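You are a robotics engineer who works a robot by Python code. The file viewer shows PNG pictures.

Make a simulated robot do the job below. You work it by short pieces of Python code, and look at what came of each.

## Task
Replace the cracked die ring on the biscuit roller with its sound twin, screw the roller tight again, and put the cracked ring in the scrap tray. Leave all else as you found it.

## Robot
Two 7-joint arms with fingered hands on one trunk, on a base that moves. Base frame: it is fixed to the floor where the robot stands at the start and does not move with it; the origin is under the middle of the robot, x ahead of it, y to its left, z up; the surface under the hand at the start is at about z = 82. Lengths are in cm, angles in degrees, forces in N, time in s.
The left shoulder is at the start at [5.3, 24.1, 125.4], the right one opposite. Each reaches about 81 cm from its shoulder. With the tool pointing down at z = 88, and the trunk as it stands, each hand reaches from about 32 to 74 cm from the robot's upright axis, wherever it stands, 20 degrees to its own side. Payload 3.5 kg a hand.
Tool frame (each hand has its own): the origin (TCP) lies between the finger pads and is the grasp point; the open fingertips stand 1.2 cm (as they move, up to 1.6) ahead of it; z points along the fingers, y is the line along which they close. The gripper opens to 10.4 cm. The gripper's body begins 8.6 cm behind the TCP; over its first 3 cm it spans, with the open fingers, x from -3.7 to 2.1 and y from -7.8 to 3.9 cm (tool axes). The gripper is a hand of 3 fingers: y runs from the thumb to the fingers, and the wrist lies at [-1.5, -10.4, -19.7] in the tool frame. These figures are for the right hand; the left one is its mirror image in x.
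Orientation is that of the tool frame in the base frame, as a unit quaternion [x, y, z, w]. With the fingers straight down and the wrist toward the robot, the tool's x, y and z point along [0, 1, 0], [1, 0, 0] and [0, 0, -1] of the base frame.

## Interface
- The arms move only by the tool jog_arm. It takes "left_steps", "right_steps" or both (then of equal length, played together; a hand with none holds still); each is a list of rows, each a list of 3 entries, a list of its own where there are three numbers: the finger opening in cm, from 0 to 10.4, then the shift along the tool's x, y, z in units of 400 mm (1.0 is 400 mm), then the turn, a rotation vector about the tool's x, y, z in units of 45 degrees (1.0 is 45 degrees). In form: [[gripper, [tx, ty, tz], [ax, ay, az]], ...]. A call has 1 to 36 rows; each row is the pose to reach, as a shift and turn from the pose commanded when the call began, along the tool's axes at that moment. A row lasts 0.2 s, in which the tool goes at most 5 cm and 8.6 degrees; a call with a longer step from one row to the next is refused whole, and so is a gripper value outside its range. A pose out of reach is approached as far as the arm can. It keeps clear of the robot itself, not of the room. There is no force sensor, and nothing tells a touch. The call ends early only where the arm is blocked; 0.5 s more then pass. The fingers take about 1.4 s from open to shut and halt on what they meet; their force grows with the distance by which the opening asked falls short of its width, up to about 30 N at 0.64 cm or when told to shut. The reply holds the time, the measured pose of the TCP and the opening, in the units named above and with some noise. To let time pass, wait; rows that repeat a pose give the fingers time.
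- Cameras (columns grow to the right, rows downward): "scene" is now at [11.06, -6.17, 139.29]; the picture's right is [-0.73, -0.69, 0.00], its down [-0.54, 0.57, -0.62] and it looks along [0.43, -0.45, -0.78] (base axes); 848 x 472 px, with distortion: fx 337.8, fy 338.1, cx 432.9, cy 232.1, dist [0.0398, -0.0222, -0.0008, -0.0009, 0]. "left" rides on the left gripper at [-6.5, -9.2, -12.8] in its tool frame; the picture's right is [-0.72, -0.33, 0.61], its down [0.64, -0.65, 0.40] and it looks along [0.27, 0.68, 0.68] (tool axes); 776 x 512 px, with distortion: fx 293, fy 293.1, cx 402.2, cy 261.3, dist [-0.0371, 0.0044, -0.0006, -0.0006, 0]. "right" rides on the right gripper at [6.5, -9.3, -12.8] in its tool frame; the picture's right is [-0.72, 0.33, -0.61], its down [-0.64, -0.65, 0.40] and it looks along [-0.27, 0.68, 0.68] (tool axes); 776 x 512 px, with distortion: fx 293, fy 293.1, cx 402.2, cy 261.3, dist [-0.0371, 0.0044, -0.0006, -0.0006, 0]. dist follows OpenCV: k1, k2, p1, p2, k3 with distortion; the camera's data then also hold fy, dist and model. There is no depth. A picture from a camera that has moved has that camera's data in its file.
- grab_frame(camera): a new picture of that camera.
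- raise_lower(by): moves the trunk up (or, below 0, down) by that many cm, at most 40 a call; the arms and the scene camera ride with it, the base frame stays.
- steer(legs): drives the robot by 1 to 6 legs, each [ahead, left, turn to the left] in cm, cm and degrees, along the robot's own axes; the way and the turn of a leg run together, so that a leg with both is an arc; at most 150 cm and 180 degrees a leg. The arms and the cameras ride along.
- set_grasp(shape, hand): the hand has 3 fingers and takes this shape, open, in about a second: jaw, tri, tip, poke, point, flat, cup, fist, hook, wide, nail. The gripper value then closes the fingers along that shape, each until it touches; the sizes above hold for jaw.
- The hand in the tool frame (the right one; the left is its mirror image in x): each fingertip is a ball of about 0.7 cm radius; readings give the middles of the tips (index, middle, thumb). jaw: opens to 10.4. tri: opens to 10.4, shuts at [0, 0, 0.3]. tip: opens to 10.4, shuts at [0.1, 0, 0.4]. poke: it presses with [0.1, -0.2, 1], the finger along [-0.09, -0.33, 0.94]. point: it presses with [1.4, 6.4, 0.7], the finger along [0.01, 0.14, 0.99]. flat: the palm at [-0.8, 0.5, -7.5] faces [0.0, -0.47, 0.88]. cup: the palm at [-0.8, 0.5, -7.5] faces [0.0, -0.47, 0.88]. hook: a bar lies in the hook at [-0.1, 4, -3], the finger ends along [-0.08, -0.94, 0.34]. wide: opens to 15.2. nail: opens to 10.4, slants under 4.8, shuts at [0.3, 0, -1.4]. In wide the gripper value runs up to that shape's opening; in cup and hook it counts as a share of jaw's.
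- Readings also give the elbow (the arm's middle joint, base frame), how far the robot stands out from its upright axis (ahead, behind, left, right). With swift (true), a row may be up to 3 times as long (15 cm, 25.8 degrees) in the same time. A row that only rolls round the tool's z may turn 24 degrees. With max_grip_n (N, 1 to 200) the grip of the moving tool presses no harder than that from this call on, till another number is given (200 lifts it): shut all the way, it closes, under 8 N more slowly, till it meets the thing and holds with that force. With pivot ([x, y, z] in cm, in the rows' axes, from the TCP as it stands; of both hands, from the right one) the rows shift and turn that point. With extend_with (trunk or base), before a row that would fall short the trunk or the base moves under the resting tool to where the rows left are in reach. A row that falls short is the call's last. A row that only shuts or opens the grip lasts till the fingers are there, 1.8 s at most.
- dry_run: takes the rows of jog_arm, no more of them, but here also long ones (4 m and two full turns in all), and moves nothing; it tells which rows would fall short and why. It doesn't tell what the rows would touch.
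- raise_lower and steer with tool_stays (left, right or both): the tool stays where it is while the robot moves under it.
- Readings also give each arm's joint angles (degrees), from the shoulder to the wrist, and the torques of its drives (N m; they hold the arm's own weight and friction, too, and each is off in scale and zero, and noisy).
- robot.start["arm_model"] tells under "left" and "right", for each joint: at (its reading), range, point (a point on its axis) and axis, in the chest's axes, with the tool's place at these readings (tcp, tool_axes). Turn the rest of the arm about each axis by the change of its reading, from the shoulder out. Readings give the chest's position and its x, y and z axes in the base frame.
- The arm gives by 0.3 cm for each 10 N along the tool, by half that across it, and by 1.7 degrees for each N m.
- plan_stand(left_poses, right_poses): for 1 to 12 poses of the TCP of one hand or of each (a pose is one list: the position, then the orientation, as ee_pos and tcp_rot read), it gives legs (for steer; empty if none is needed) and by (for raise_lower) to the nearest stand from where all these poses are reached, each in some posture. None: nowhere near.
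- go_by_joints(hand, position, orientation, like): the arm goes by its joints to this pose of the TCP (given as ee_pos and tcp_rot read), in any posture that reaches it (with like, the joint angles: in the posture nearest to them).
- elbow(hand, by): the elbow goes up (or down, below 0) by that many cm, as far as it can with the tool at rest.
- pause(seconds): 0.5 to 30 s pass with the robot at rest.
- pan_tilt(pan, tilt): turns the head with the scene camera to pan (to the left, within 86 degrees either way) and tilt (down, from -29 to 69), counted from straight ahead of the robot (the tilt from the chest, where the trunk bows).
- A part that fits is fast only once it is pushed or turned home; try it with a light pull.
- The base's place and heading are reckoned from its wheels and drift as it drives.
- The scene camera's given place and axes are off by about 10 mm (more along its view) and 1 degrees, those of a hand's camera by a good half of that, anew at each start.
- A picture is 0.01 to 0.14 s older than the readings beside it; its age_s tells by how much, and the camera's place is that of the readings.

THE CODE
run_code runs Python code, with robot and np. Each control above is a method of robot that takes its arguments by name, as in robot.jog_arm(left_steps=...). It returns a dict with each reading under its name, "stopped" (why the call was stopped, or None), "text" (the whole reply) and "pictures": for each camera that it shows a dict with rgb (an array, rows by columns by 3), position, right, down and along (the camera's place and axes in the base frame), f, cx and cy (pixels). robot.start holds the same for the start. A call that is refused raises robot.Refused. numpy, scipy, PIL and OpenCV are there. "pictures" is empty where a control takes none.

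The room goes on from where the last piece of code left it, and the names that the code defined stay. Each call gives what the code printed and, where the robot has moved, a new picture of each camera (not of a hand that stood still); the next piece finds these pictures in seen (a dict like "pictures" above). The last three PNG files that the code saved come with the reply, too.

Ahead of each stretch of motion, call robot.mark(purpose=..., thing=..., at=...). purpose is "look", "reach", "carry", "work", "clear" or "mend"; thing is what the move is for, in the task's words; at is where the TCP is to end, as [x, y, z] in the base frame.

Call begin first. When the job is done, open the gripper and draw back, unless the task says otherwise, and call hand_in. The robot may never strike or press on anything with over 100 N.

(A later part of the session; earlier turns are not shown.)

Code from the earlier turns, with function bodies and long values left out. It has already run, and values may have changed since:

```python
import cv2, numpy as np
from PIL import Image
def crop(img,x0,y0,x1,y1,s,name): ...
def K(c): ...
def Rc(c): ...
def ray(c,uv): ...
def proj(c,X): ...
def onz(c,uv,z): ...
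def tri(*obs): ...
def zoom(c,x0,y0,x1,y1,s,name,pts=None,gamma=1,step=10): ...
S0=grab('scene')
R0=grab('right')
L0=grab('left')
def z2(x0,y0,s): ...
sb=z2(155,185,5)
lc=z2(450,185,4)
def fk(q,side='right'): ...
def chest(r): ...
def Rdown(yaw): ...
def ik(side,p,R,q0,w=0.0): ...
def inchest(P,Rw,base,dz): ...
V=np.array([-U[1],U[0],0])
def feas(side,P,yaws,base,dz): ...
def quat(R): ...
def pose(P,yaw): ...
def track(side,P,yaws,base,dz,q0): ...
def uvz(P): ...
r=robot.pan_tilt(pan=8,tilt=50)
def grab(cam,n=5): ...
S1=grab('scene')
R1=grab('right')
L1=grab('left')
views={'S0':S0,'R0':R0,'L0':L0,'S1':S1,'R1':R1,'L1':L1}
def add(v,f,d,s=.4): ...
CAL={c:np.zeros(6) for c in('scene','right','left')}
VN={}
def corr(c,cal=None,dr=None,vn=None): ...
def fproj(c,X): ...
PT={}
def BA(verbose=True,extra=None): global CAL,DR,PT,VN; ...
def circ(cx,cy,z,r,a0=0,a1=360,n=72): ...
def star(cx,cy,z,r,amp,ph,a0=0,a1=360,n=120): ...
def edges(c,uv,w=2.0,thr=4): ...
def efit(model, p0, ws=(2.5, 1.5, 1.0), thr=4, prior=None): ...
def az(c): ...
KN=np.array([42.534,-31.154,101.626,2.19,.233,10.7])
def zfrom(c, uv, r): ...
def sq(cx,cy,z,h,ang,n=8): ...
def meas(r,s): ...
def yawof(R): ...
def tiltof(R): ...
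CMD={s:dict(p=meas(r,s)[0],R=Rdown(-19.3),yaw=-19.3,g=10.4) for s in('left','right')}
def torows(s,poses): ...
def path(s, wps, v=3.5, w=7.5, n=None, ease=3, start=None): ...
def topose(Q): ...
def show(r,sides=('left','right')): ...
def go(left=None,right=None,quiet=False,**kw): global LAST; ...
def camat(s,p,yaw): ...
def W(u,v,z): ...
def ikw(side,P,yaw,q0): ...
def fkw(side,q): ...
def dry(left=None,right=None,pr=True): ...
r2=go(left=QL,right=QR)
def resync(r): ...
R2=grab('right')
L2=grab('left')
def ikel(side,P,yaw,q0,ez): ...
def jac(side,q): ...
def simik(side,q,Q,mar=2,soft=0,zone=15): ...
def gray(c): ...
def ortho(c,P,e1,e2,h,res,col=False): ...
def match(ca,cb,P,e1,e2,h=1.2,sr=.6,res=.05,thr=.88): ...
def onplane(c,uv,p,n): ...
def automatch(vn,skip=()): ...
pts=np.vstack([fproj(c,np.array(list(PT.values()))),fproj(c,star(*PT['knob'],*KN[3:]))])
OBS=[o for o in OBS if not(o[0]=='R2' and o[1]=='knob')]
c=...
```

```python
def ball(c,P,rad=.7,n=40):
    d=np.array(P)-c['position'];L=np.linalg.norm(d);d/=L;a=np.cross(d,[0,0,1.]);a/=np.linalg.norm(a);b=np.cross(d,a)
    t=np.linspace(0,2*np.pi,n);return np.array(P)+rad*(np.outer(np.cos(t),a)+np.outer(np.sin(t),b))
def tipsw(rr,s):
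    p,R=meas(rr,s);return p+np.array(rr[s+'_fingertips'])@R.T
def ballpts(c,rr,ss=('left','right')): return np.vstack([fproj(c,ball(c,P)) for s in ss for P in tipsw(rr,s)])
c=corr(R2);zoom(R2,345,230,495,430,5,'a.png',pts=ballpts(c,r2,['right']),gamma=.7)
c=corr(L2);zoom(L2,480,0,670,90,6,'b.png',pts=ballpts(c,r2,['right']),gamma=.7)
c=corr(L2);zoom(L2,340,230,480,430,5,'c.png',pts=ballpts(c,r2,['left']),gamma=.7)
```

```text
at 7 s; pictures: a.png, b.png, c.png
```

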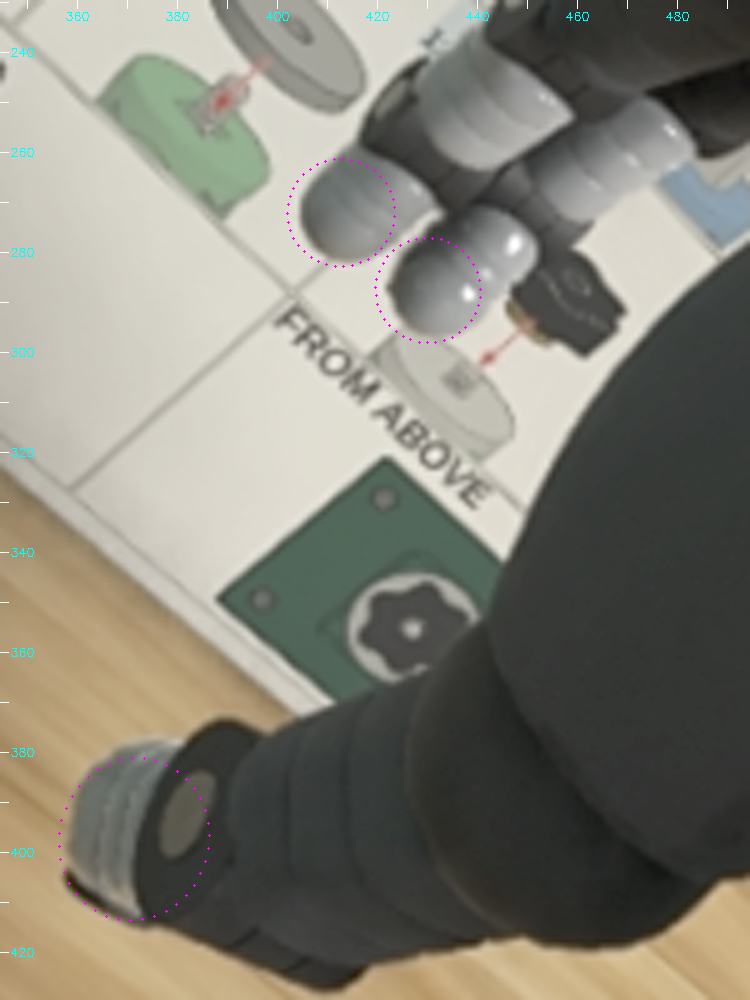

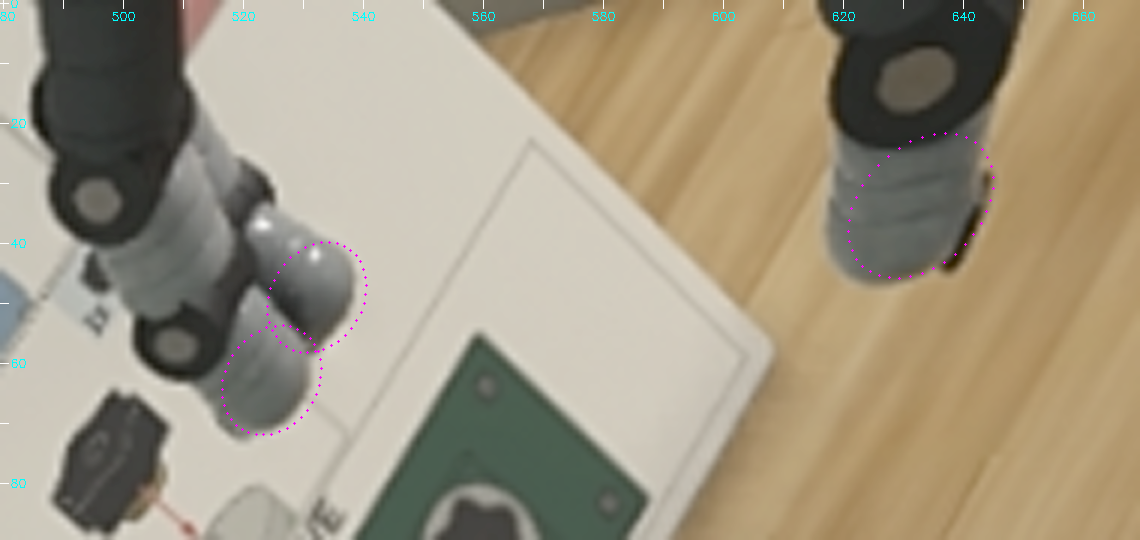

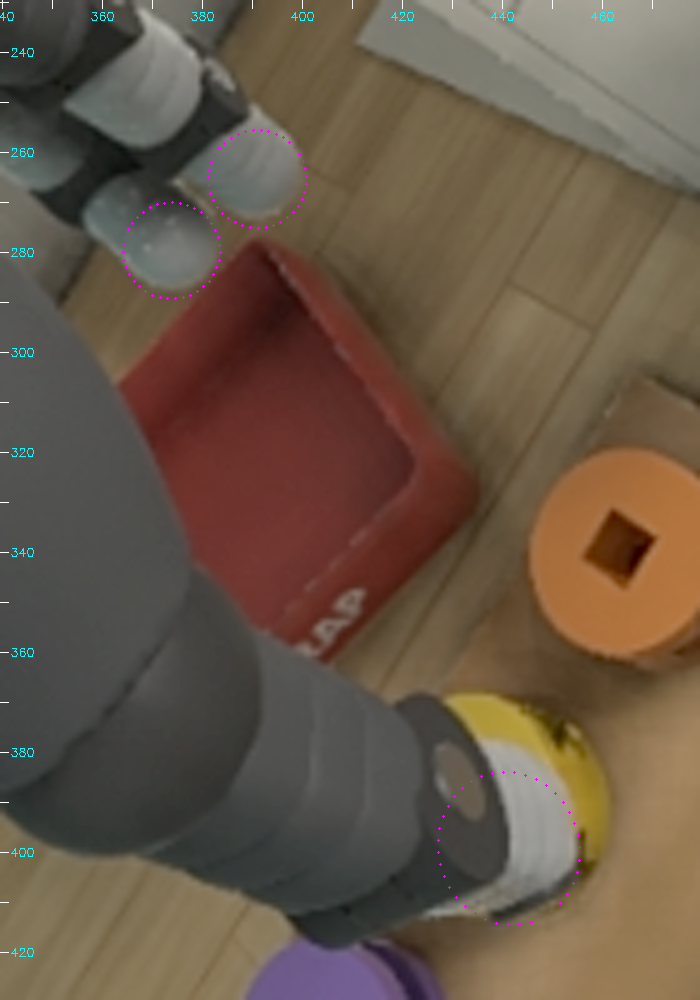

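```python
cR2,cL2,cL0,cS0,cR0,cS1,cL1=[corr(v) for v in(R2,L2,L0,S0,R0,S1,L1)]
KN,e,n=efit(lambda p:[(c,star(*p)) for c in(cR0,cS1,cL1,cS0,cR2,cL2)],[*PT['knob'],*KN[3:]]);print(KN,e,n);kx,ky,kz=KN[:3]
zt=z2(0,0,2)
TR=[tri((cS0,sb(143,335)),(cL0,lc(90,385)),(cR2,zt(192,42))),tri((cS0,sb(210,108)),(cL0,lc(100,148)),(cR2,zt(403,67))),tri((cS0,sb(598,56)),(cL0,lc(460,55)),(cR2,zt(522,238))),tri((cS0,sb(578,272)),(cL0,lc(492,335)),(cR2,zt(335,251)))]
for t_ in TR: print(t_)
TC=np.mean([t_[0] for t_ in TR],0);print('tray',TC,uvz(TC))
def leftseq(yw,ypeg,ytray):
    p3=PT['p3'];ye=PT['yel']
    return [[[kx+1,ky+6,107,yw,8],[kx,ky,104,yw,8],[kx,ky,97.7,yw,8]],
    [[kx,ky,104,yw,8],[p3[0]-1,p3[1]-6,98,ypeg,8],[p3[0],p3[1],85,ypeg,8]],
    [[p3[0],p3[1],92,ypeg,8],[kx+1,ky+8,104,yw,8],[kx,ky,104,yw,8],[kx,ky,94.7,yw,8]],
    [[kx,ky,104,yw,8],[58,-18,98,ytray,8],[TC[0],TC[1],91,ytray,8],[TC[0],TC[1],84.5,ytray,8]],
    [[TC[0],TC[1],91,ytray,8],[ye[0],ye[1],90,yw,8],[ye[0],ye[1],85,yw,8]],
    [[ye[0],ye[1],92,yw,8],[kx+2,ky+8,104,yw,8],[kx,ky,104,yw,8],[kx,ky,94.7,yw,8]]]
for ez in(119,110):
  q0_,_,_=ikel('left',CMD['left']['p'],CMD['left']['yaw'],np.array(r2['left_joint angles']),ez)
  for yw in(-40,-64.4):
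    q=q0_;st=[*CMD['left']['p'],CMD['left']['yaw'],8];print('ez',ez,'yaw',yw)
    for seg in leftseq(yw,yw,-34):
        Q=path('left',seg,start=st);o=simik('left',q,Q,6);q=o[-1][0];st=Q[-1]
        print('   ',q.round(0),'max elbow v',max(e@V for _,e in o).round(1),uvz(o[-1][1]))
```

```text
[ 42.197 -31.346 101.85    2.172   0.233  10.201] 0.17 650
(array([71.959, -2.507, 85.923]), [array([-0.2,  0.6]), array([ 0.5, -0.1]), array([ 0.5, -0.8])])
(array([81.658, -9.344, 86.123]), [array([0.1, 0.2]), array([ 0.1, -0.1]), array([ 0.1, -0.3])])
(array([ 72.64 , -21.806,  86.3  ]), [array([-0.2, -0. ]), array([0.2, 0.6]), array([ 0.7, -0.1])])
(array([ 62.761, -14.945,  86.306]), [array([-1. , -0.2]), array([0.7, 0.7]), array([1.2, 0.7])])
tray [ 72.255 -12.151  86.163] [72.2 12.4 86.2]
ez 119 yaw -40
    [ 64.  23. -73. 115.  33. -87.  60.] max elbow v 31.7 [ 35.6  16.3 111.4]
    [ 43.  58. -68. 115.  30. -50.  46.] max elbow v 31.4 [ 22.3  31.2 111.5]
    [ 62.  23. -75. 113.  29. -83.  61.] max elbow v 32.4 [ 34.9  16.5 110.3]
    [ 65.  24. -61.  35.  69. -40. -12.] max elbow v 26.0 [ 35.7  17.3 112.2]
    [ 48.  56. -64.  92.  53. -40.  19.] max elbow v 31.6 [ 24.2  30.8 112.5]
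    [ 62.  23. -76. 113.  30. -83.  61.] max elbow v 32.6 [ 34.9  16.5 110.4]
ez 119 yaw -64.4
    [ 62.  27. -68. 112.  46. -73.  31.] max elbow v 32.0 [ 34.6  18.5 111.2]
    [ 42.  58. -63. 107.  58. -42.   1.] max elbow v 31.7 [ 22.2  31.4 111.7]
    [ 60.  27. -70. 110.  43. -70.  30.] max elbow v 32.8 [ 33.8  18.5 110. ]
    [ 64.  24. -57.  35.  66. -41. -13.] max elbow v 25.6 [ 35.6  17.1 111.9]
    [ 46.  53. -56.  81.  83. -46. -32.] max elbow v 30.5 [ 24.9  29.6 111.4]
    [ 60.  27. -70. 110.  43. -69.  30.] max elbow v 32.0 [ 33.8  18.6 110. ]
ez 110 yaw -40
    [ 49.  16. -56. 115.  23. -95.  45.] max elbow v 26.1 [ 32.1  13.1 105.3]
    [ 21.  48. -40. 115.  31. -59.  28.] max elbow v 28.6 [ 18.4  28.4 105.5]
    [ 48.  18. -59. 113.  21. -90.  46.] max elbow v 29.6 [ 31.4  13.9 104.7]
    [ 60.  21. -40.  35.  53. -45. -16.] max elbow v 23.0 [ 35.3  16.1 110.7]
    [ 32.  48. -38.  92.  49. -51.   6.] max elbow v 29.2 [ 22.   28.4 107.3]
    [ 49.  19. -62. 113.  22. -89.  48.] max elbow v 30.2 [ 31.9  14.4 105.4]
ez 110 yaw -64.4
    [ 47.  18. -49. 112.  38. -85.  17.] max elbow v 26.4 [ 31.4  14.6 105. ]
    [ 21.  46. -32. 107.  55. -57. -13.] max elbow v 28.1 [ 18.6  27.8 105. ]
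    [ 45.  20. -52. 110.  36. -80.  17.] max elbow v 29.2 [ 30.5  15.3 104.4]
    [ 59.  20. -36.  35.  50. -46. -17.] max elbow v 22.0 [ 35.2  15.7 110.4]
    [ 34.  44. -31.  81.  71. -58. -36.] max elbow v 27.8 [ 23.5  26.9 106.7]
    [ 47.  21. -55. 110.  37. -78.  19.] max elbow v 29.3 [ 31.   15.9 105.1]
at 7 s; pictures: none, as the robot has not moved
```

```python
robot.mark(purpose="mend",thing="left elbow away from the wall",at=CMD['left']['p'].tolist())
r3=robot.elbow(hand='left',by=-12);show(r3);print(r3['stands out'],r3['text'].split('\n')[-1])
robot.mark(purpose="reach",thing="star knob of the biscuit roller",at=[kx,ky,101.6])
Y0=-19.8
Q=path('right',[[kx,ky-.3,104.3,Y0,6.4],[kx,ky,101.6,Y0,6.4]],v=[2.5,1.5],ease=2)
r4=go(right=Q)
R3=grab('right');L3=grab('left')
```

```text
t 8.9 stopped None base [-0.84, -17.97, -19.3] chest [2.3, -18.63, 125.74]
left [ 47.1  -11.72 109.21] d [ 0.19 -0.01  0.04] yaw -43.48 tilt [-0.15  0.06] gap 8.04 tips [[-0.54, 4.85, 0.45], [1.12, 4.81, 0.32], [0.01, -4.8, 0.3]] 
   q [42.3, 33.2, -12.5, 131.0, 51.4, -110.8, 20.4] tq [9.67, 2.98, 3.33, 1.01, -0.3, 0.65, -0.04] elbow uvz [ 28.1  23.  106.6]
right [ 41.01 -36.43 105.75] d [ 0.    0.   -0.02] yaw -16.42 tilt [-0.25 -0.05] gap 6.75 tips [[0.64, 4.04, 0.37], [-1.03, 4.08, 0.42], [0.07, -4.11, 0.31]] 
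   q [67.6, 17.7, -61.3, 117.2, 33.8, -109.9, 69.1] tq [16.13, 0.3, 5.67, 2.46, -0.47, 0.42, 0.22] elbow uvz [ 37.4 -47.4 113.2]
[52.8, 24.0, 47.2, 37.3] head pan, tilt: [7.9, 49.9]
t 10.3 stopped None base [-0.84, -17.97, -19.3] chest [2.3, -18.66, 125.71]
right [ 42.38 -31.44 101.59] d [ 0.183 -0.094 -0.01 ] yaw -19.95 tilt [0.03 0.16] gap 6.47 tips [[0.63, 3.91, 0.41], [-1.13, 3.95, 0.37], [0.03, -3.94, 0.27]] 
   q [76.9, 12.4, -79.8, 109.6, 37.2, -101.9, 86.9] tq [16.95, 0.15, 6.75, 2.39, -0.56, 0.24, 0.21] elbow uvz [ 39.2 -45.  116.3]
at 10 s; pictures: scene, right
```

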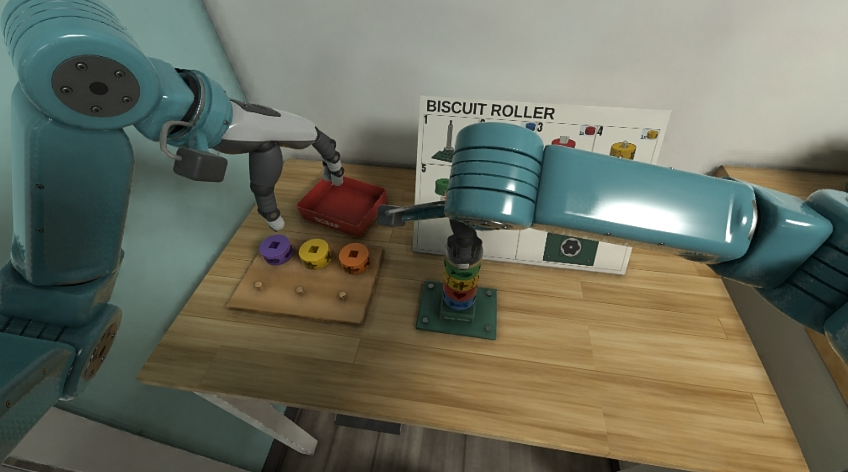

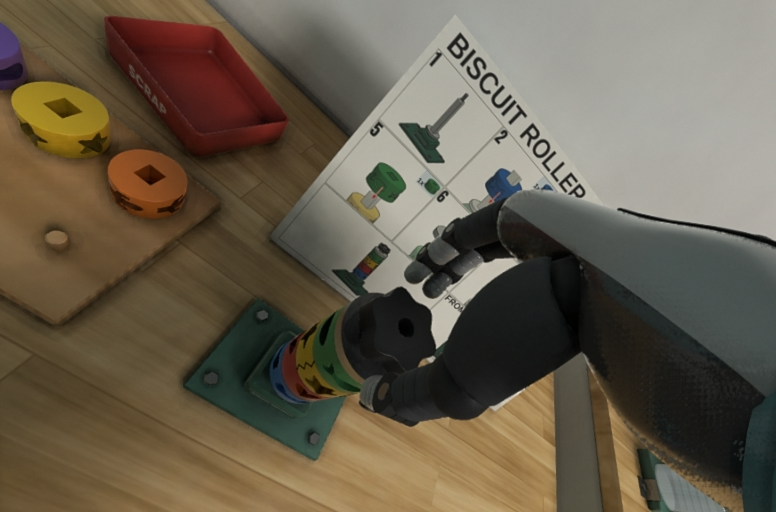

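```python
def addview(k,v):
    v['name']=k;v['ep']=1;views[k]=v;automatch(k)
addview('R3',R3);addview('L3',L3)
c=corr(R3);p,e,n=efit(lambda p:[(c,star(p[0],p[1],*KN[2:]))],KN[:2],ws=(4,2,1));print(p,e,n)
OBS.append(('R3','knob',fproj(c,[*p,KN[2]])[0],.4))
BA(False);print(PT['knob'],CAL,{k:VN[k] for k in('R2','R3','L2','L3')})
p,R=meas(r4,'right');print(R.T@(R3['position']-p))
c=corr(R3);zoom(R3,320,250,480,430,6,'a.png',pts=np.vstack([ballpts(c,r4,['right']),fproj(c,star(*PT['knob'],*KN[3:]))]),gamma=.55)
c=corr(L3);zoom(L3,490,50,660,220,6,'b.png',pts=np.vstack([ballpts(c,r4,['right']),fproj(c,star(*PT['knob'],*KN[3:]))]),gamma=.55)
```

```text
R3 15 ['b4', 'p3', 'yel', 'ora']
L3 24 ['b4', 'p1', 'p2', 'p3', 'pur', 'ora']
[ 42.133 -31.34 ] 0.22 111
[ 42.18  -31.291 101.911] {'scene': array([ 0.807,  0.003,  0.389, -0.218,  0.259,  1.747]), 'right': array([ 0.031,  0.477,  0.279, -0.454, -0.182,  0.223]), 'left': array([ 0.141,  0.403,  0.293, -0.   , -0.152, -0.844])} {'R2': array([ 0.006, -0.083,  0.012, -0.041,  0.017, -0.023]), 'R3': array([-0.005,  0.001, -0.052,  0.012, -0.019,  0.008]), 'L2': array([ 0.035,  0.028,  0.024,  0.009, -0.039, -0.023]), 'L3': array([-0.047, -0.022, -0.028, -0.018,  0.023,  0.023])}
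[  6.48   -9.069 -12.778]
at 10 s; pictures: a.png, b.png
```

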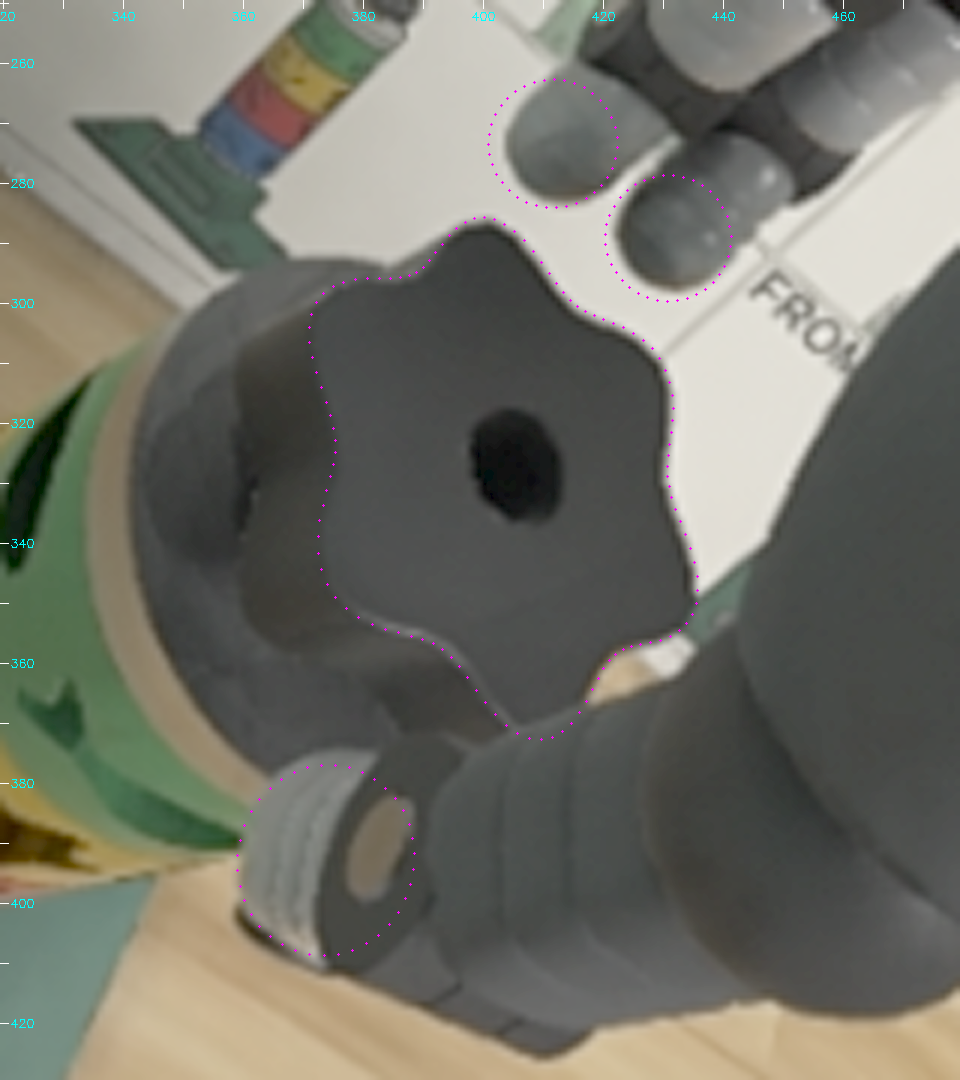

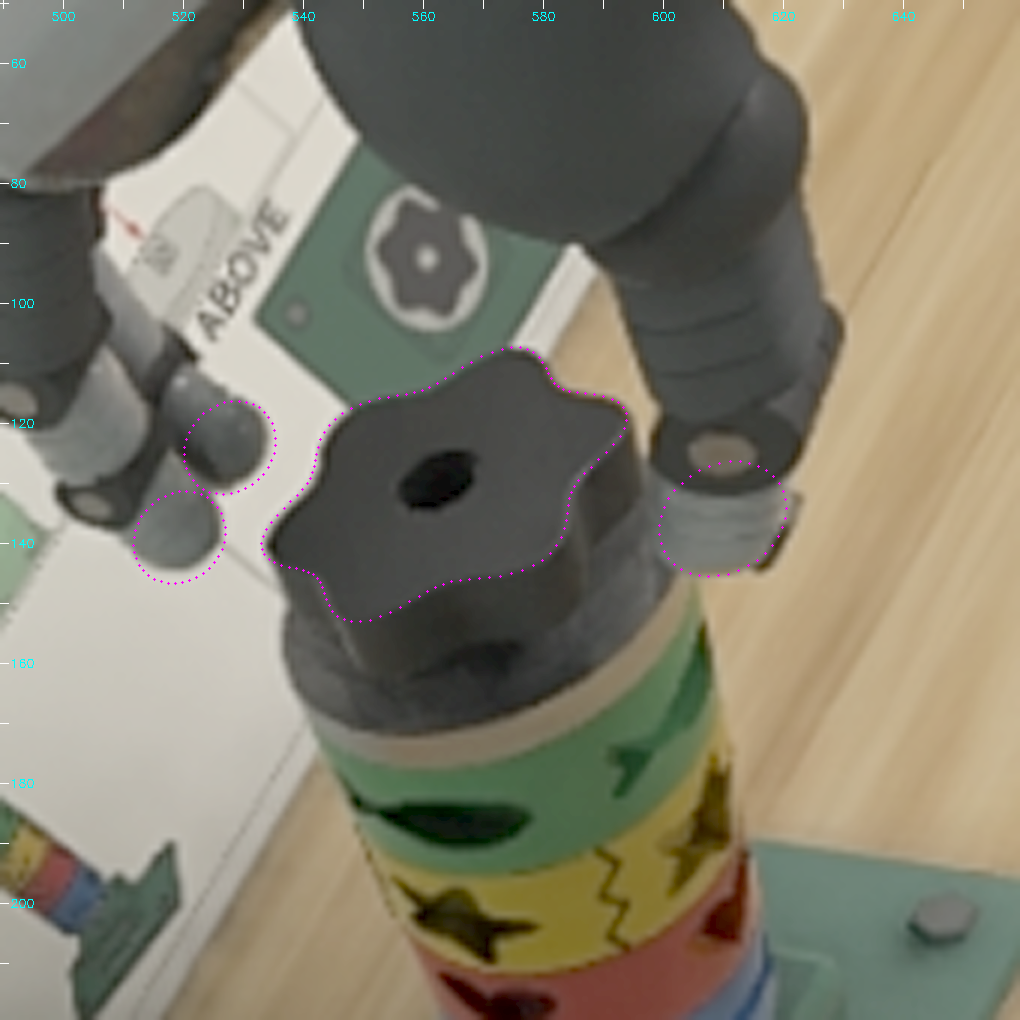

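```python
CMD['right']['p']=CMD['right']['p']+[.17,-.09,0]
kx,ky=42.18,-31.30
robot.mark(purpose="reach",thing="star knob of the biscuit roller",at=[kx,ky,101.6])
r5=go(right=np.array([[kx,ky,101.6,Y0,5.6],[kx,ky,101.6,Y0,0]]),max_grip_n=30)
def roll(s,y1,step=15,g=None,ease=2):
    c=CMD[s];return path(s,[[*c['p'],y1,c['g'] if g is None else g]],w=step,ease=ease)
Q=roll('right',Y0+180,10);print(len(Q));dry(right=Q)
o=simik('right',r5['right_joint angles'],Q,6)
for qq,el in o[::3]+o[-1:]: print(qq.round(0),uvz(el))
R4=grab('right');zoom(R4,320,250,480,430,6,'a.png',gamma=.55)
```

```text
t 12.8 stopped None base [-0.84, -17.97, -19.3] chest [2.33, -18.63, 125.71]
right [ 42.25 -31.26 101.75] d [0.07 0.04 0.15] yaw -19.95 tilt [0.09 0.07] gap 3.09 tips [[0.4, 2.28, 0.45], [-1.21, 2.42, 0.37], [0.04, -2.63, 0.29]] 
   q [76.8, 12.3, -79.8, 110.0, 37.1, -102.1, 87.0] tq [17.24, 1.18, 6.55, 1.86, -0.73, -0.54, 0.25] elbow uvz [ 39.3 -44.5 116.4]
20
every row is in reach
[ 77.  14. -80. 111.  38. -99.  83.] [ 39.1 -45.5 116.6]
[ 78.  23. -80. 113.  46. -78.  56.] [ 38.3 -50.  117.5]
[ 80.  27. -80. 106.  67. -61.  19.] [ 37.8 -52.  118.6]
[ 81.  24. -78.  94.  92. -62. -25.] [ 38.4 -50.6 118.9]
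[ 81.  16. -76.  77. 107. -77. -61.] [ 39.6 -46.4 119. ]
[ 84.   4. -77.  58. 111. -96. -91.] [ 40.3 -40.3 120.2]
[  90.   -9.  -89.   38.  116. -109. -123.] [ 39.7 -33.5 123. ]
[  93.  -11.  -98.   35.  122. -109. -130.] [ 39.4 -32.3 124. ]
at 13 s; pictures: scene, right, a.png
```

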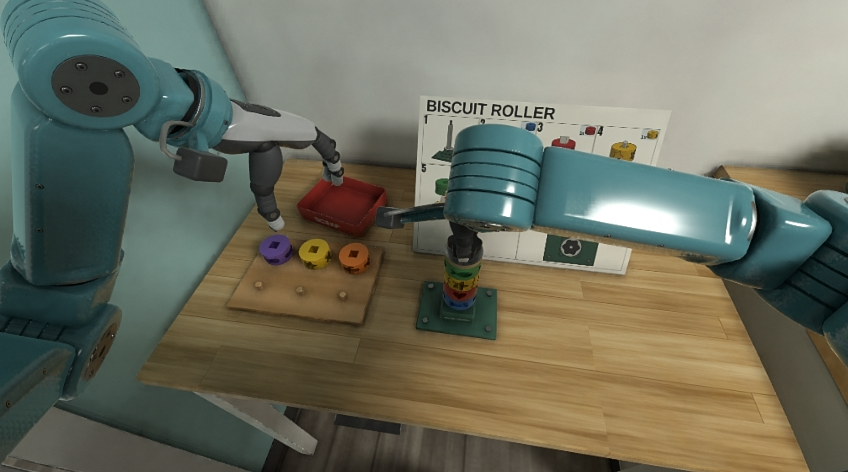

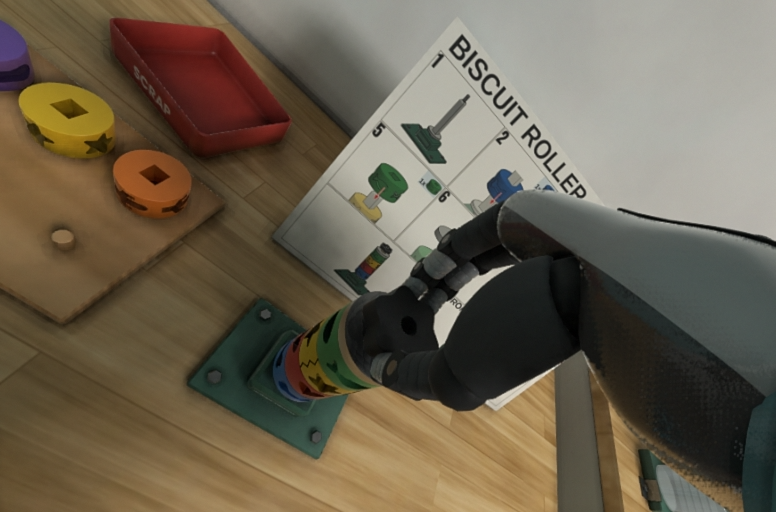

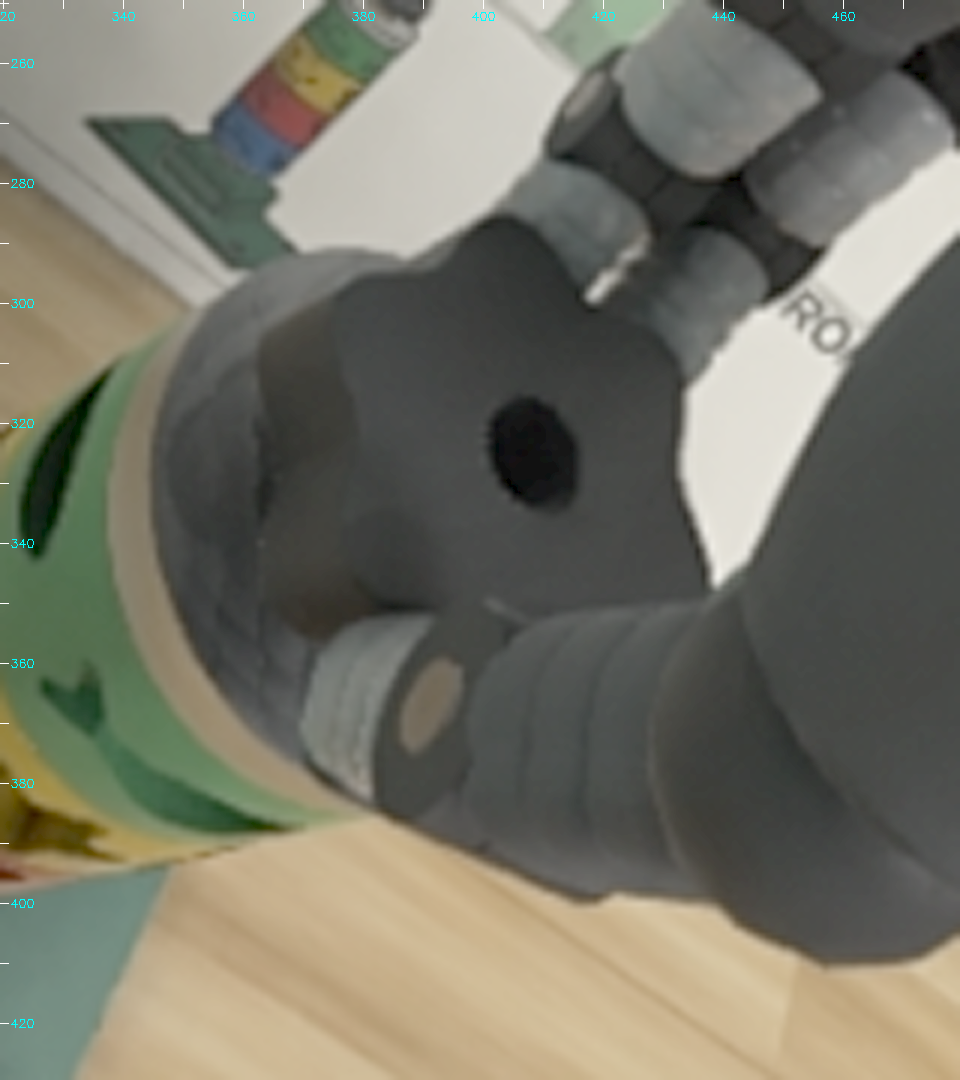

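```python
robot.mark(purpose="work",thing="star knob: unscrew",at=[kx,ky,101.6])
r6=go(right=Q)
R5=grab('right');L5=grab('left')
zoom(R5,320,250,480,430,6,'a.png',gamma=.55)
zoom(L5,490,50,660,220,6,'b.png',gamma=.55)
```

```text
t 17.3 stopped None base [-0.84, -17.97, -19.3] chest [2.3, -18.66, 125.92]
right [ 41.99 -31.26 101.72] d [-0.19  0.04  0.12] yaw 159.96 tilt [-0.29  0.22] gap 3.08 tips [[0.52, 2.36, 0.35], [-1.09, 2.46, 0.35], [-0.21, -2.56, 0.33]] 
   q [89.4, -10.5, -87.0, 36.2, 112.3, -112.3, -127.3] tq [20.32, 2.19, 2.32, -0.04, -0.69, -0.56, 0.3] elbow uvz [ 39.2 -32.5 122.8]
at 17 s; pictures: scene, right, a.png, b.png
```

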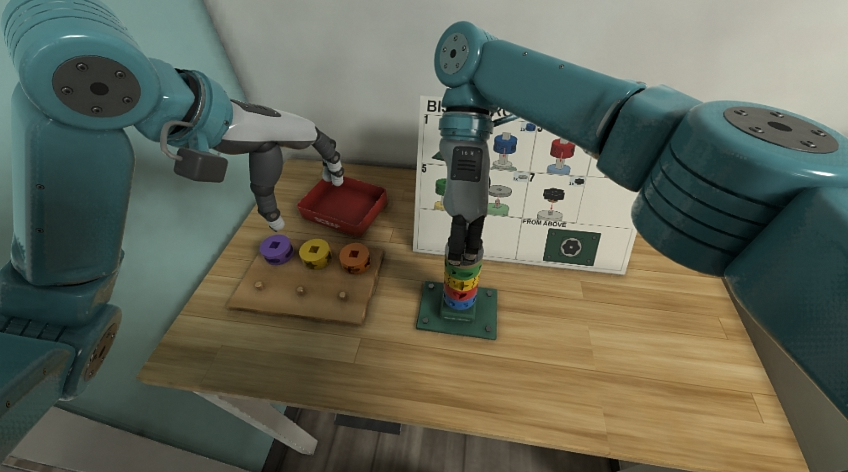

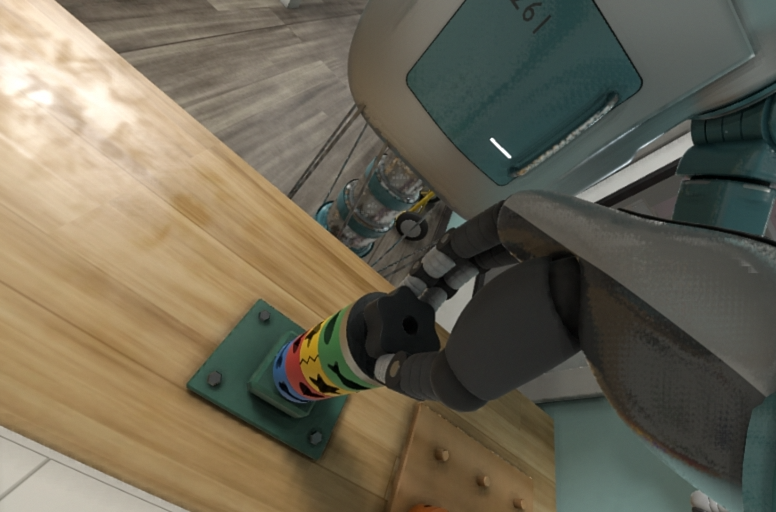

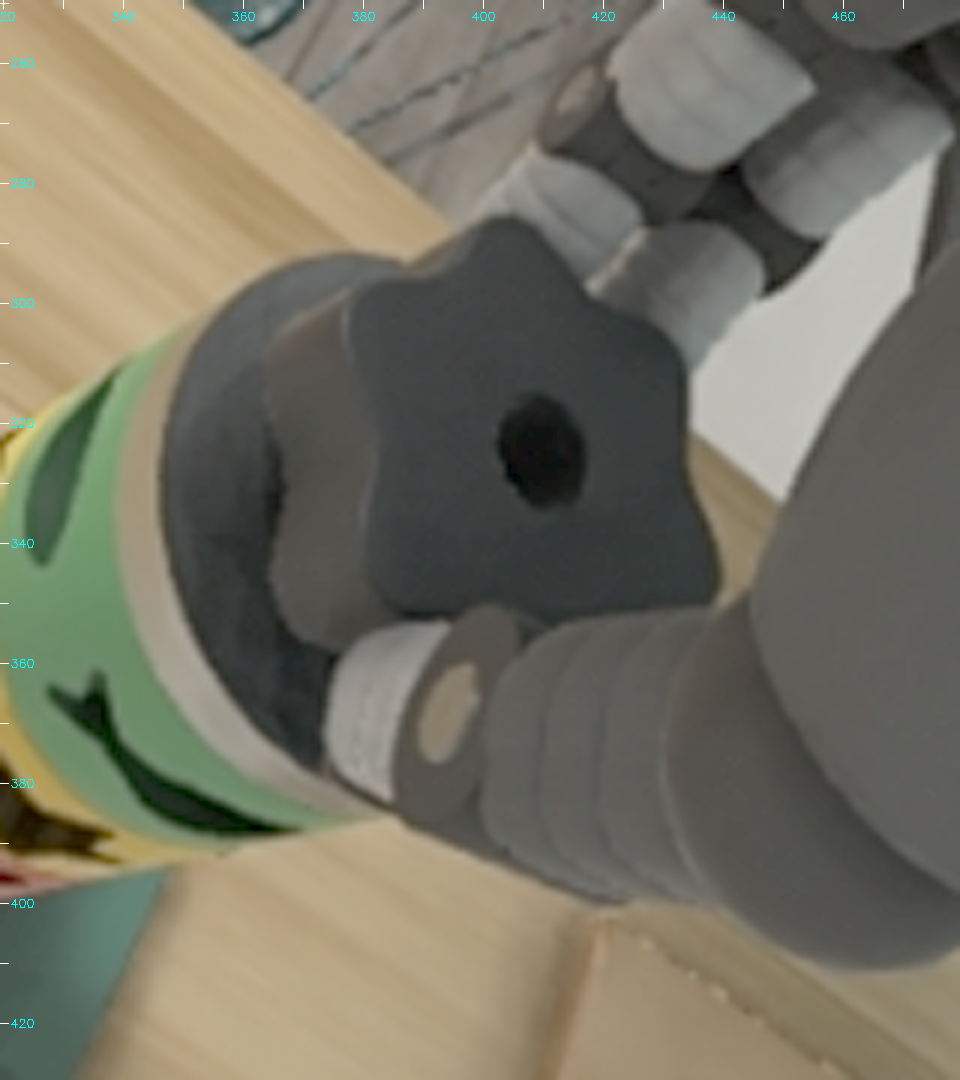

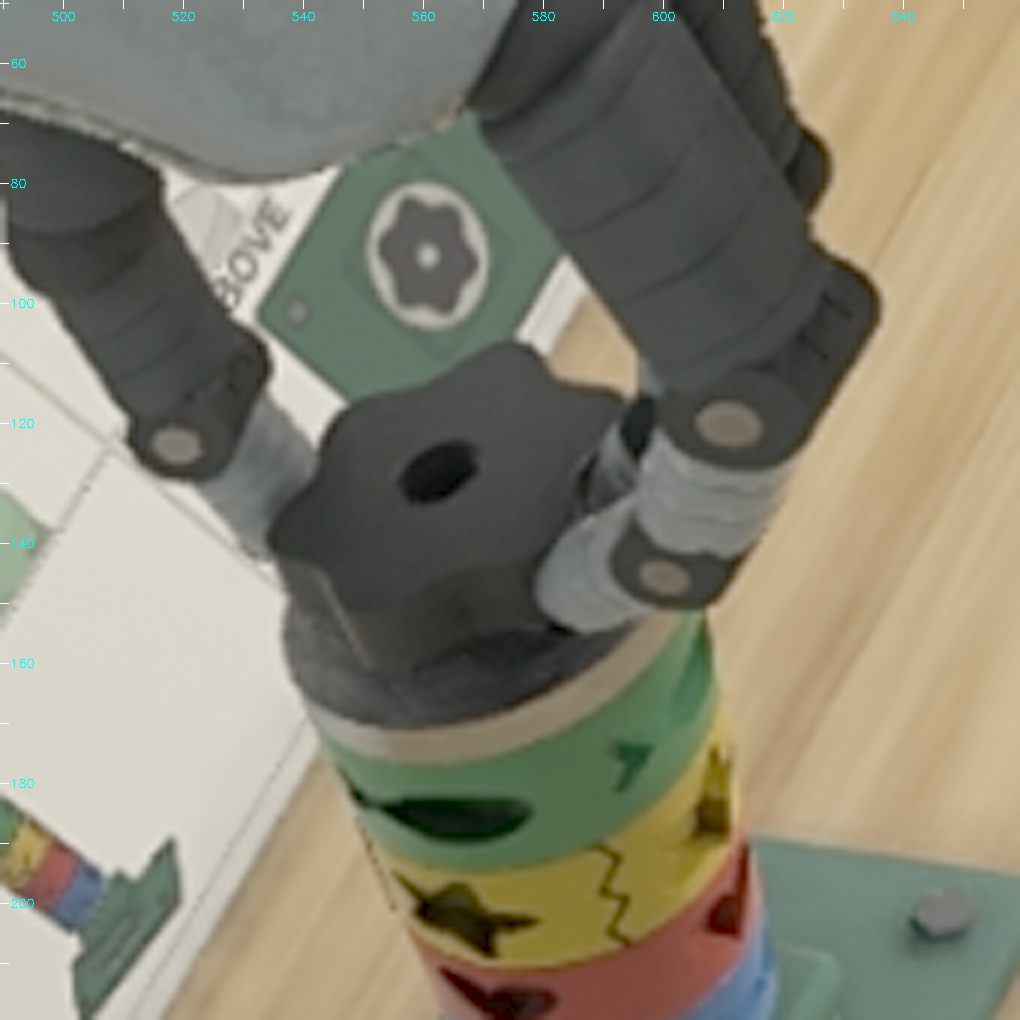

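```python
R5['name']='R5';R5['ep']=1;views['R5']=R5;R4['name']='R4';R4['ep']=1;views['R4']=R4
def bolt(c,k,r=.45):
    P=PT[k];p,e,n=efit(lambda p:[(c,circ(p[0],p[1],P[2],p[2],n=36))],[P[0],P[1],r],ws=(3,2,1.5));return p,e,n
automatch('R4');automatch('R5')
c=corr(R5);print([(k,fproj(c,PT[k])[0]) for k in('b1','b2','b3','b4','p1','p2','p3')])
zoom(R5,180,290,340,470,6,'a.png',pts=fproj(c,np.array([PT[k] for k in('b1','b2','b3','b4')])),gamma=.7)
zoom(R5,400,420,560,512,6,'b.png',pts=fproj(c,np.array([PT[k] for k in('p1','p2','p3')])),gamma=.7)
ZW=kz-2.12
def knobz(v,z0=None):
    c=corr(v);a=np.degrees(np.arctan2(*(c['position'][:2]-[kx,ky])[::-1]))
    ref,e,n=efit(lambda p:[(c,circ(p[0],p[1],ZW,2.78,a-70,a+60,50)),(c,circ(p[0],p[1],ZW-.9,2.77,a-70,a+60,50))],[kx,ky],ws=(3,1.5,1))
    h,e2,n2=efit(lambda p:[(c,circ(ref[0]+p[0]*-np.sin(np.radians(a)),ref[1]+p[0]*np.cos(np.radians(a)),p[1],p[2],n=40))],[0,kz if z0 is None else z0,.52],ws=(3,1.5,1))
    return ref,h,e,e2,n2
L5['name']='L5'
for v in(L2,L3,L5,R3,R4,R5): print(v['name'],knobz(v))
```

```text
R4 15 ['b4', 'p3', 'yel', 'ora']
R5 0 []
[('b1', array([345.89 , 370.103])), ('b2', array([262.659, 313.273])), ('b3', array([212.314, 375.297])), ('b4', array([314.504, 435.686])), ('p1', array([521.366, 502.507])), ('p2', array([484.835, 479.743])), ('p3', array([443.041, 452.869]))]
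L2 (array([ 42.184, -31.324]), array([ -0.005, 101.912,   0.536]), np.float64(0.2), np.float64(0.12), 40)
L3 (array([ 42.148, -31.351]), array([  0.019, 101.892,   0.536]), np.float64(0.22), np.float64(0.08), 37)
L5 (array([ 42.246, -31.392]), array([  0.031, 101.942,   0.543]), np.float64(0.18), np.float64(0.1), 38)
R3 (array([ 42.183, -31.328]), array([  0.025, 101.912,   0.538]), np.float64(0.19), np.float64(0.19), 40)
R4 (array([ 42.137, -31.221]), array([  0.021, 101.902,   0.535]), np.float64(0.19), np.float64(0.12), 39)
R5 (array([ 42.145, -31.298]), array([  0.227, 102.166,   0.54 ]), np.float64(0.41), np.float64(0.19), 38)
at 17 s; pictures: a.png, b.png
```

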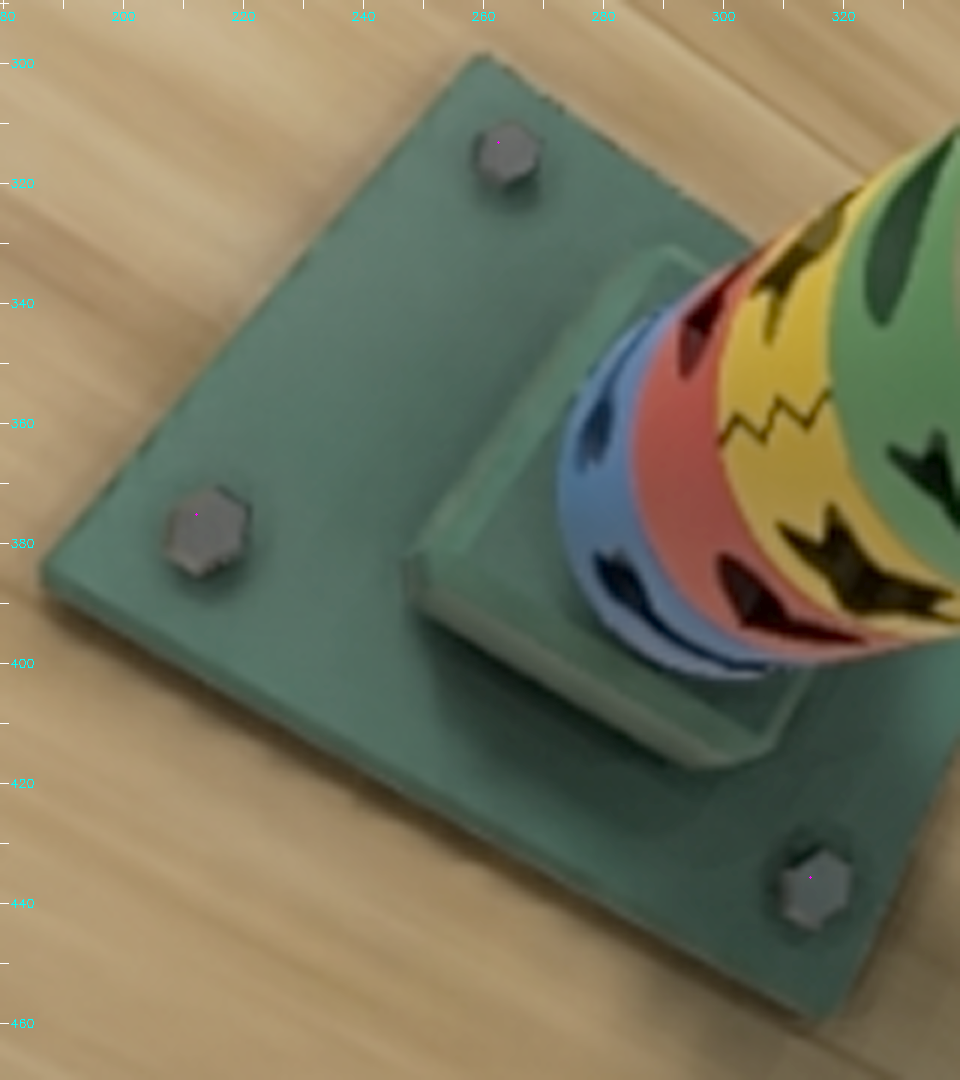

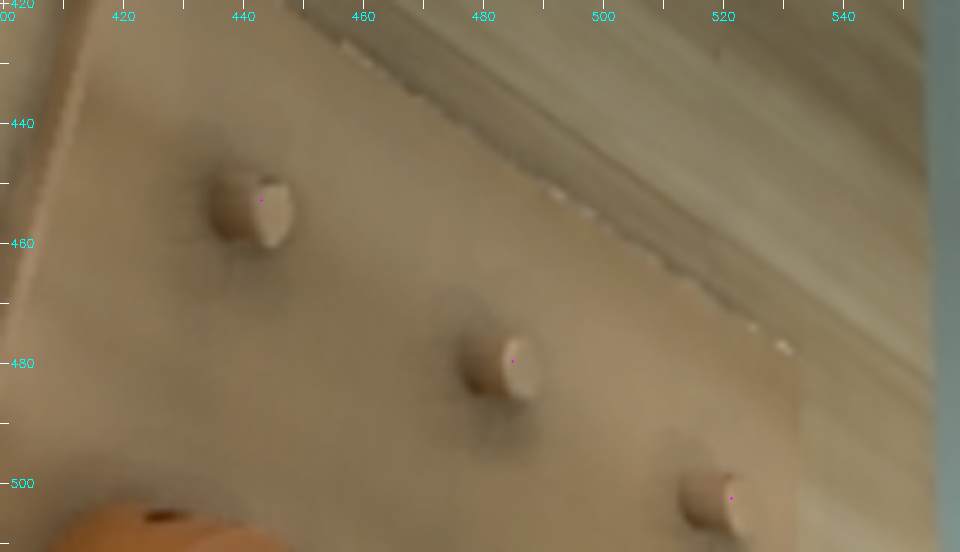

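```python
add('R5',z2(180,290,6),{'b2':(508,153),'b3':(207,531),'b4':(816,887)})
add('R5',z2(400,420,6),{'p3':(274,214),'p2':(521,368)},.5)
BA(False);print(PT['knob'],PT['p3'],PT['yel'],CAL,VN['R5'],VN['R4'])
def hold(s,g=None,dz=0,n=1):
    c=CMD[s];return np.array([[*(c['p']+[0,0,dz]),c['yaw'],c['g'] if g is None else g]]*n)
def rollq(p,y0,y1,g,step): return path('right',[[*p,y1,g]],w=step,ease=2,start=[*p,y0,g])
def stroke(z,ya,yb,lift=0.,step=16,gopen=6.2,gshut=2.2):
    c=CMD['right'];p=np.array([kx,ky,z]);p2=p+[0,0,lift]
    Q=[[*c['p'],c['yaw'],gopen]]
    if np.linalg.norm(p-c['p'])>1e-6: Q+=[[*p,c['yaw']+np.sign(ya-c['yaw'])*6,gopen]]
    Q+=list(rollq(p,Q[-1][3],ya,gopen,20))+[[*p,ya,gshut]]
    if lift: Q+=[[*p2,ya+np.sign(yb-ya)*6,gshut]]
    Q+=list(rollq(p2,Q[-1][3],yb,gshut,step))
    return np.array(Q)
Q=stroke(101.6,Y0,Y0+180,.18);print(len(Q));dry(right=Q)
robot.mark(purpose="work",thing="star knob: unscrew",at=[kx,ky,101.8])
r7=go(right=Q)
def check(z0=None,n=3):
    global Lc,Rc_
    Lc=grab('left',n);Rc_=grab('right',n)
    zoom(Rc_,320,250,480,430,4,'a.png',gamma=.55);zoom(Lc,490,50,660,220,4,'b.png',gamma=.55)
    Image.fromarray(np.hstack([np.array(Image.open('a.png'))[:680],np.array(Image.open('b.png'))])).save('a.png');import os;os.remove('b.png')
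    print('knob',knobz(Lc,z0))
check()
```

```text
[ 42.242 -31.212 101.916] [ 48.148 -11.044  84.52 ] [58.405 -6.262 86.217] {'scene': array([ 0.805, -0.037,  0.384, -0.271,  0.249,  1.779]), 'right': array([ 0.047,  0.429,  0.297, -0.48 , -0.257,  0.256]), 'left': array([ 0.107,  0.379,  0.286, -0.054, -0.115, -0.806])} [ 0.016 -0.034  0.008 -0.009 -0.004  0.003] [-0.036  0.055  0.053  0.034  0.003  0.031]
27
every row is in reach
t 24.9 stopped None base [-0.84, -17.98, -19.3] chest [2.31, -18.64, 125.91]
right [ 42.01 -31.13 101.64] d [-0.17  0.17 -0.14] yaw 160.05 tilt [0.07 0.89] gap 3.08 tips [[0.49, 2.4, 0.44], [-1.34, 2.46, 0.42], [-0.11, -2.51, 0.35]] 
   q [88.8, -10.5, -85.6, 36.1, 111.1, -112.3, -127.7] tq [23.02, 1.96, 3.12, -0.44, -0.53, -1.23, 0.28] elbow uvz [ 39.4 -32.7 122.5]
knob (array([ 42.338, -31.329]), array([  0.028, 102.007,   0.531]), np.float64(0.2), np.float64(0.19), 39)
at 25 s; pictures: scene, a.png
```

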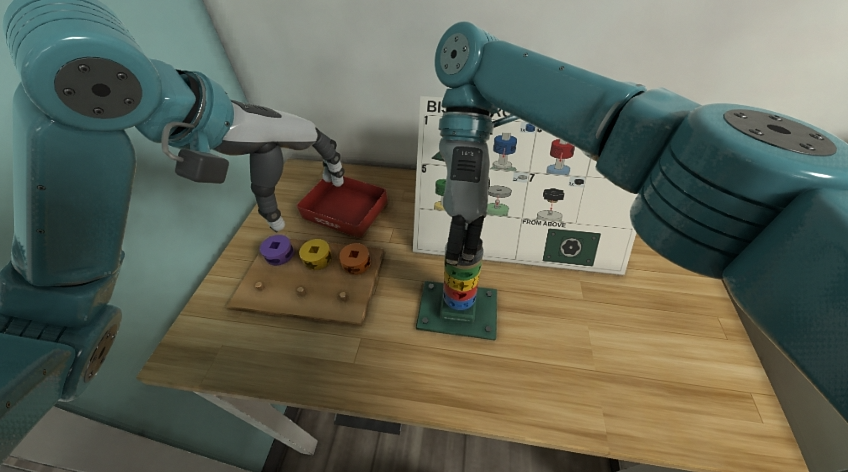

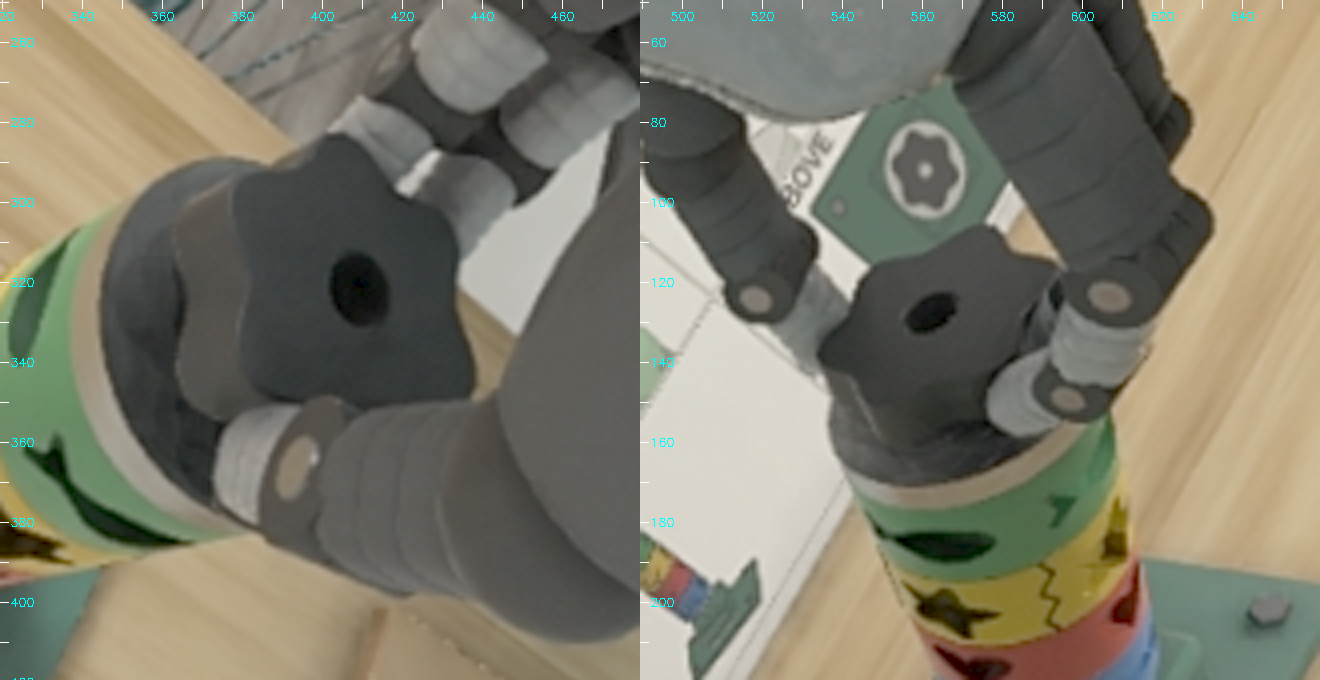

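```python
NS=2;ZK=[101.895,101.945,102.007]
def unscrew(nmax):
    global NS
    for i in range(nmax):
        Q=stroke(101.6+.06*NS,Y0,Y0+180,.22)
        robot.mark(purpose="work",thing="star knob: unscrew",at=Q[-1,:3].tolist())
        rr=go(right=Q,quiet=True);NS+=1
        L=grab('left',3);k=knobz(L,ZK[-1]+.08);ZK.append(k[1][1])
        p,R=meas(rr,'right');print(NS,'knob z %.3f rise %.3f'%(ZK[-1],ZK[-1]-ZK[-2]),k[1],k[3:],p,tiltof(R),rr['right_finger_gap'],rr['right_joint torques'])
        if rr['stopped'] or not(.02<ZK[-1]-ZK[-2]<.11): break
unscrew(3);check(ZK[-1])
```

```text
3 knob z 102.091 rise 0.084 [  0.034 102.091   0.54 ] (np.float64(0.08), 39) [ 42.11 -31.01 101.84] [0.075 0.892] 3.16 [22.89, 2.14, 3.01, -0.32, -0.43, -2.22, 0.4]
4 knob z 102.166 rise 0.075 [  0.025 102.166   0.53 ] (np.float64(0.11), 40) [ 42.25 -31.1  101.95] [-0.132  0.188] 3.12 [22.45, 2.21, 2.65, -0.83, -0.64, -1.76, 0.35]
5 knob z 102.225 rise 0.059 [  0.018 102.225   0.528] (np.float64(0.1), 40) [ 42.24 -31.08 101.94] [0.047 0.732] 3.12 [23.83, 2.47, 3.43, 0.05, -0.37, -2.25, 0.43]
knob (array([ 42.204, -31.303]), array([  0.016, 102.224,   0.524]), np.float64(0.19), np.float64(0.09), 40)
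at 49 s; pictures: scene, a.png
```

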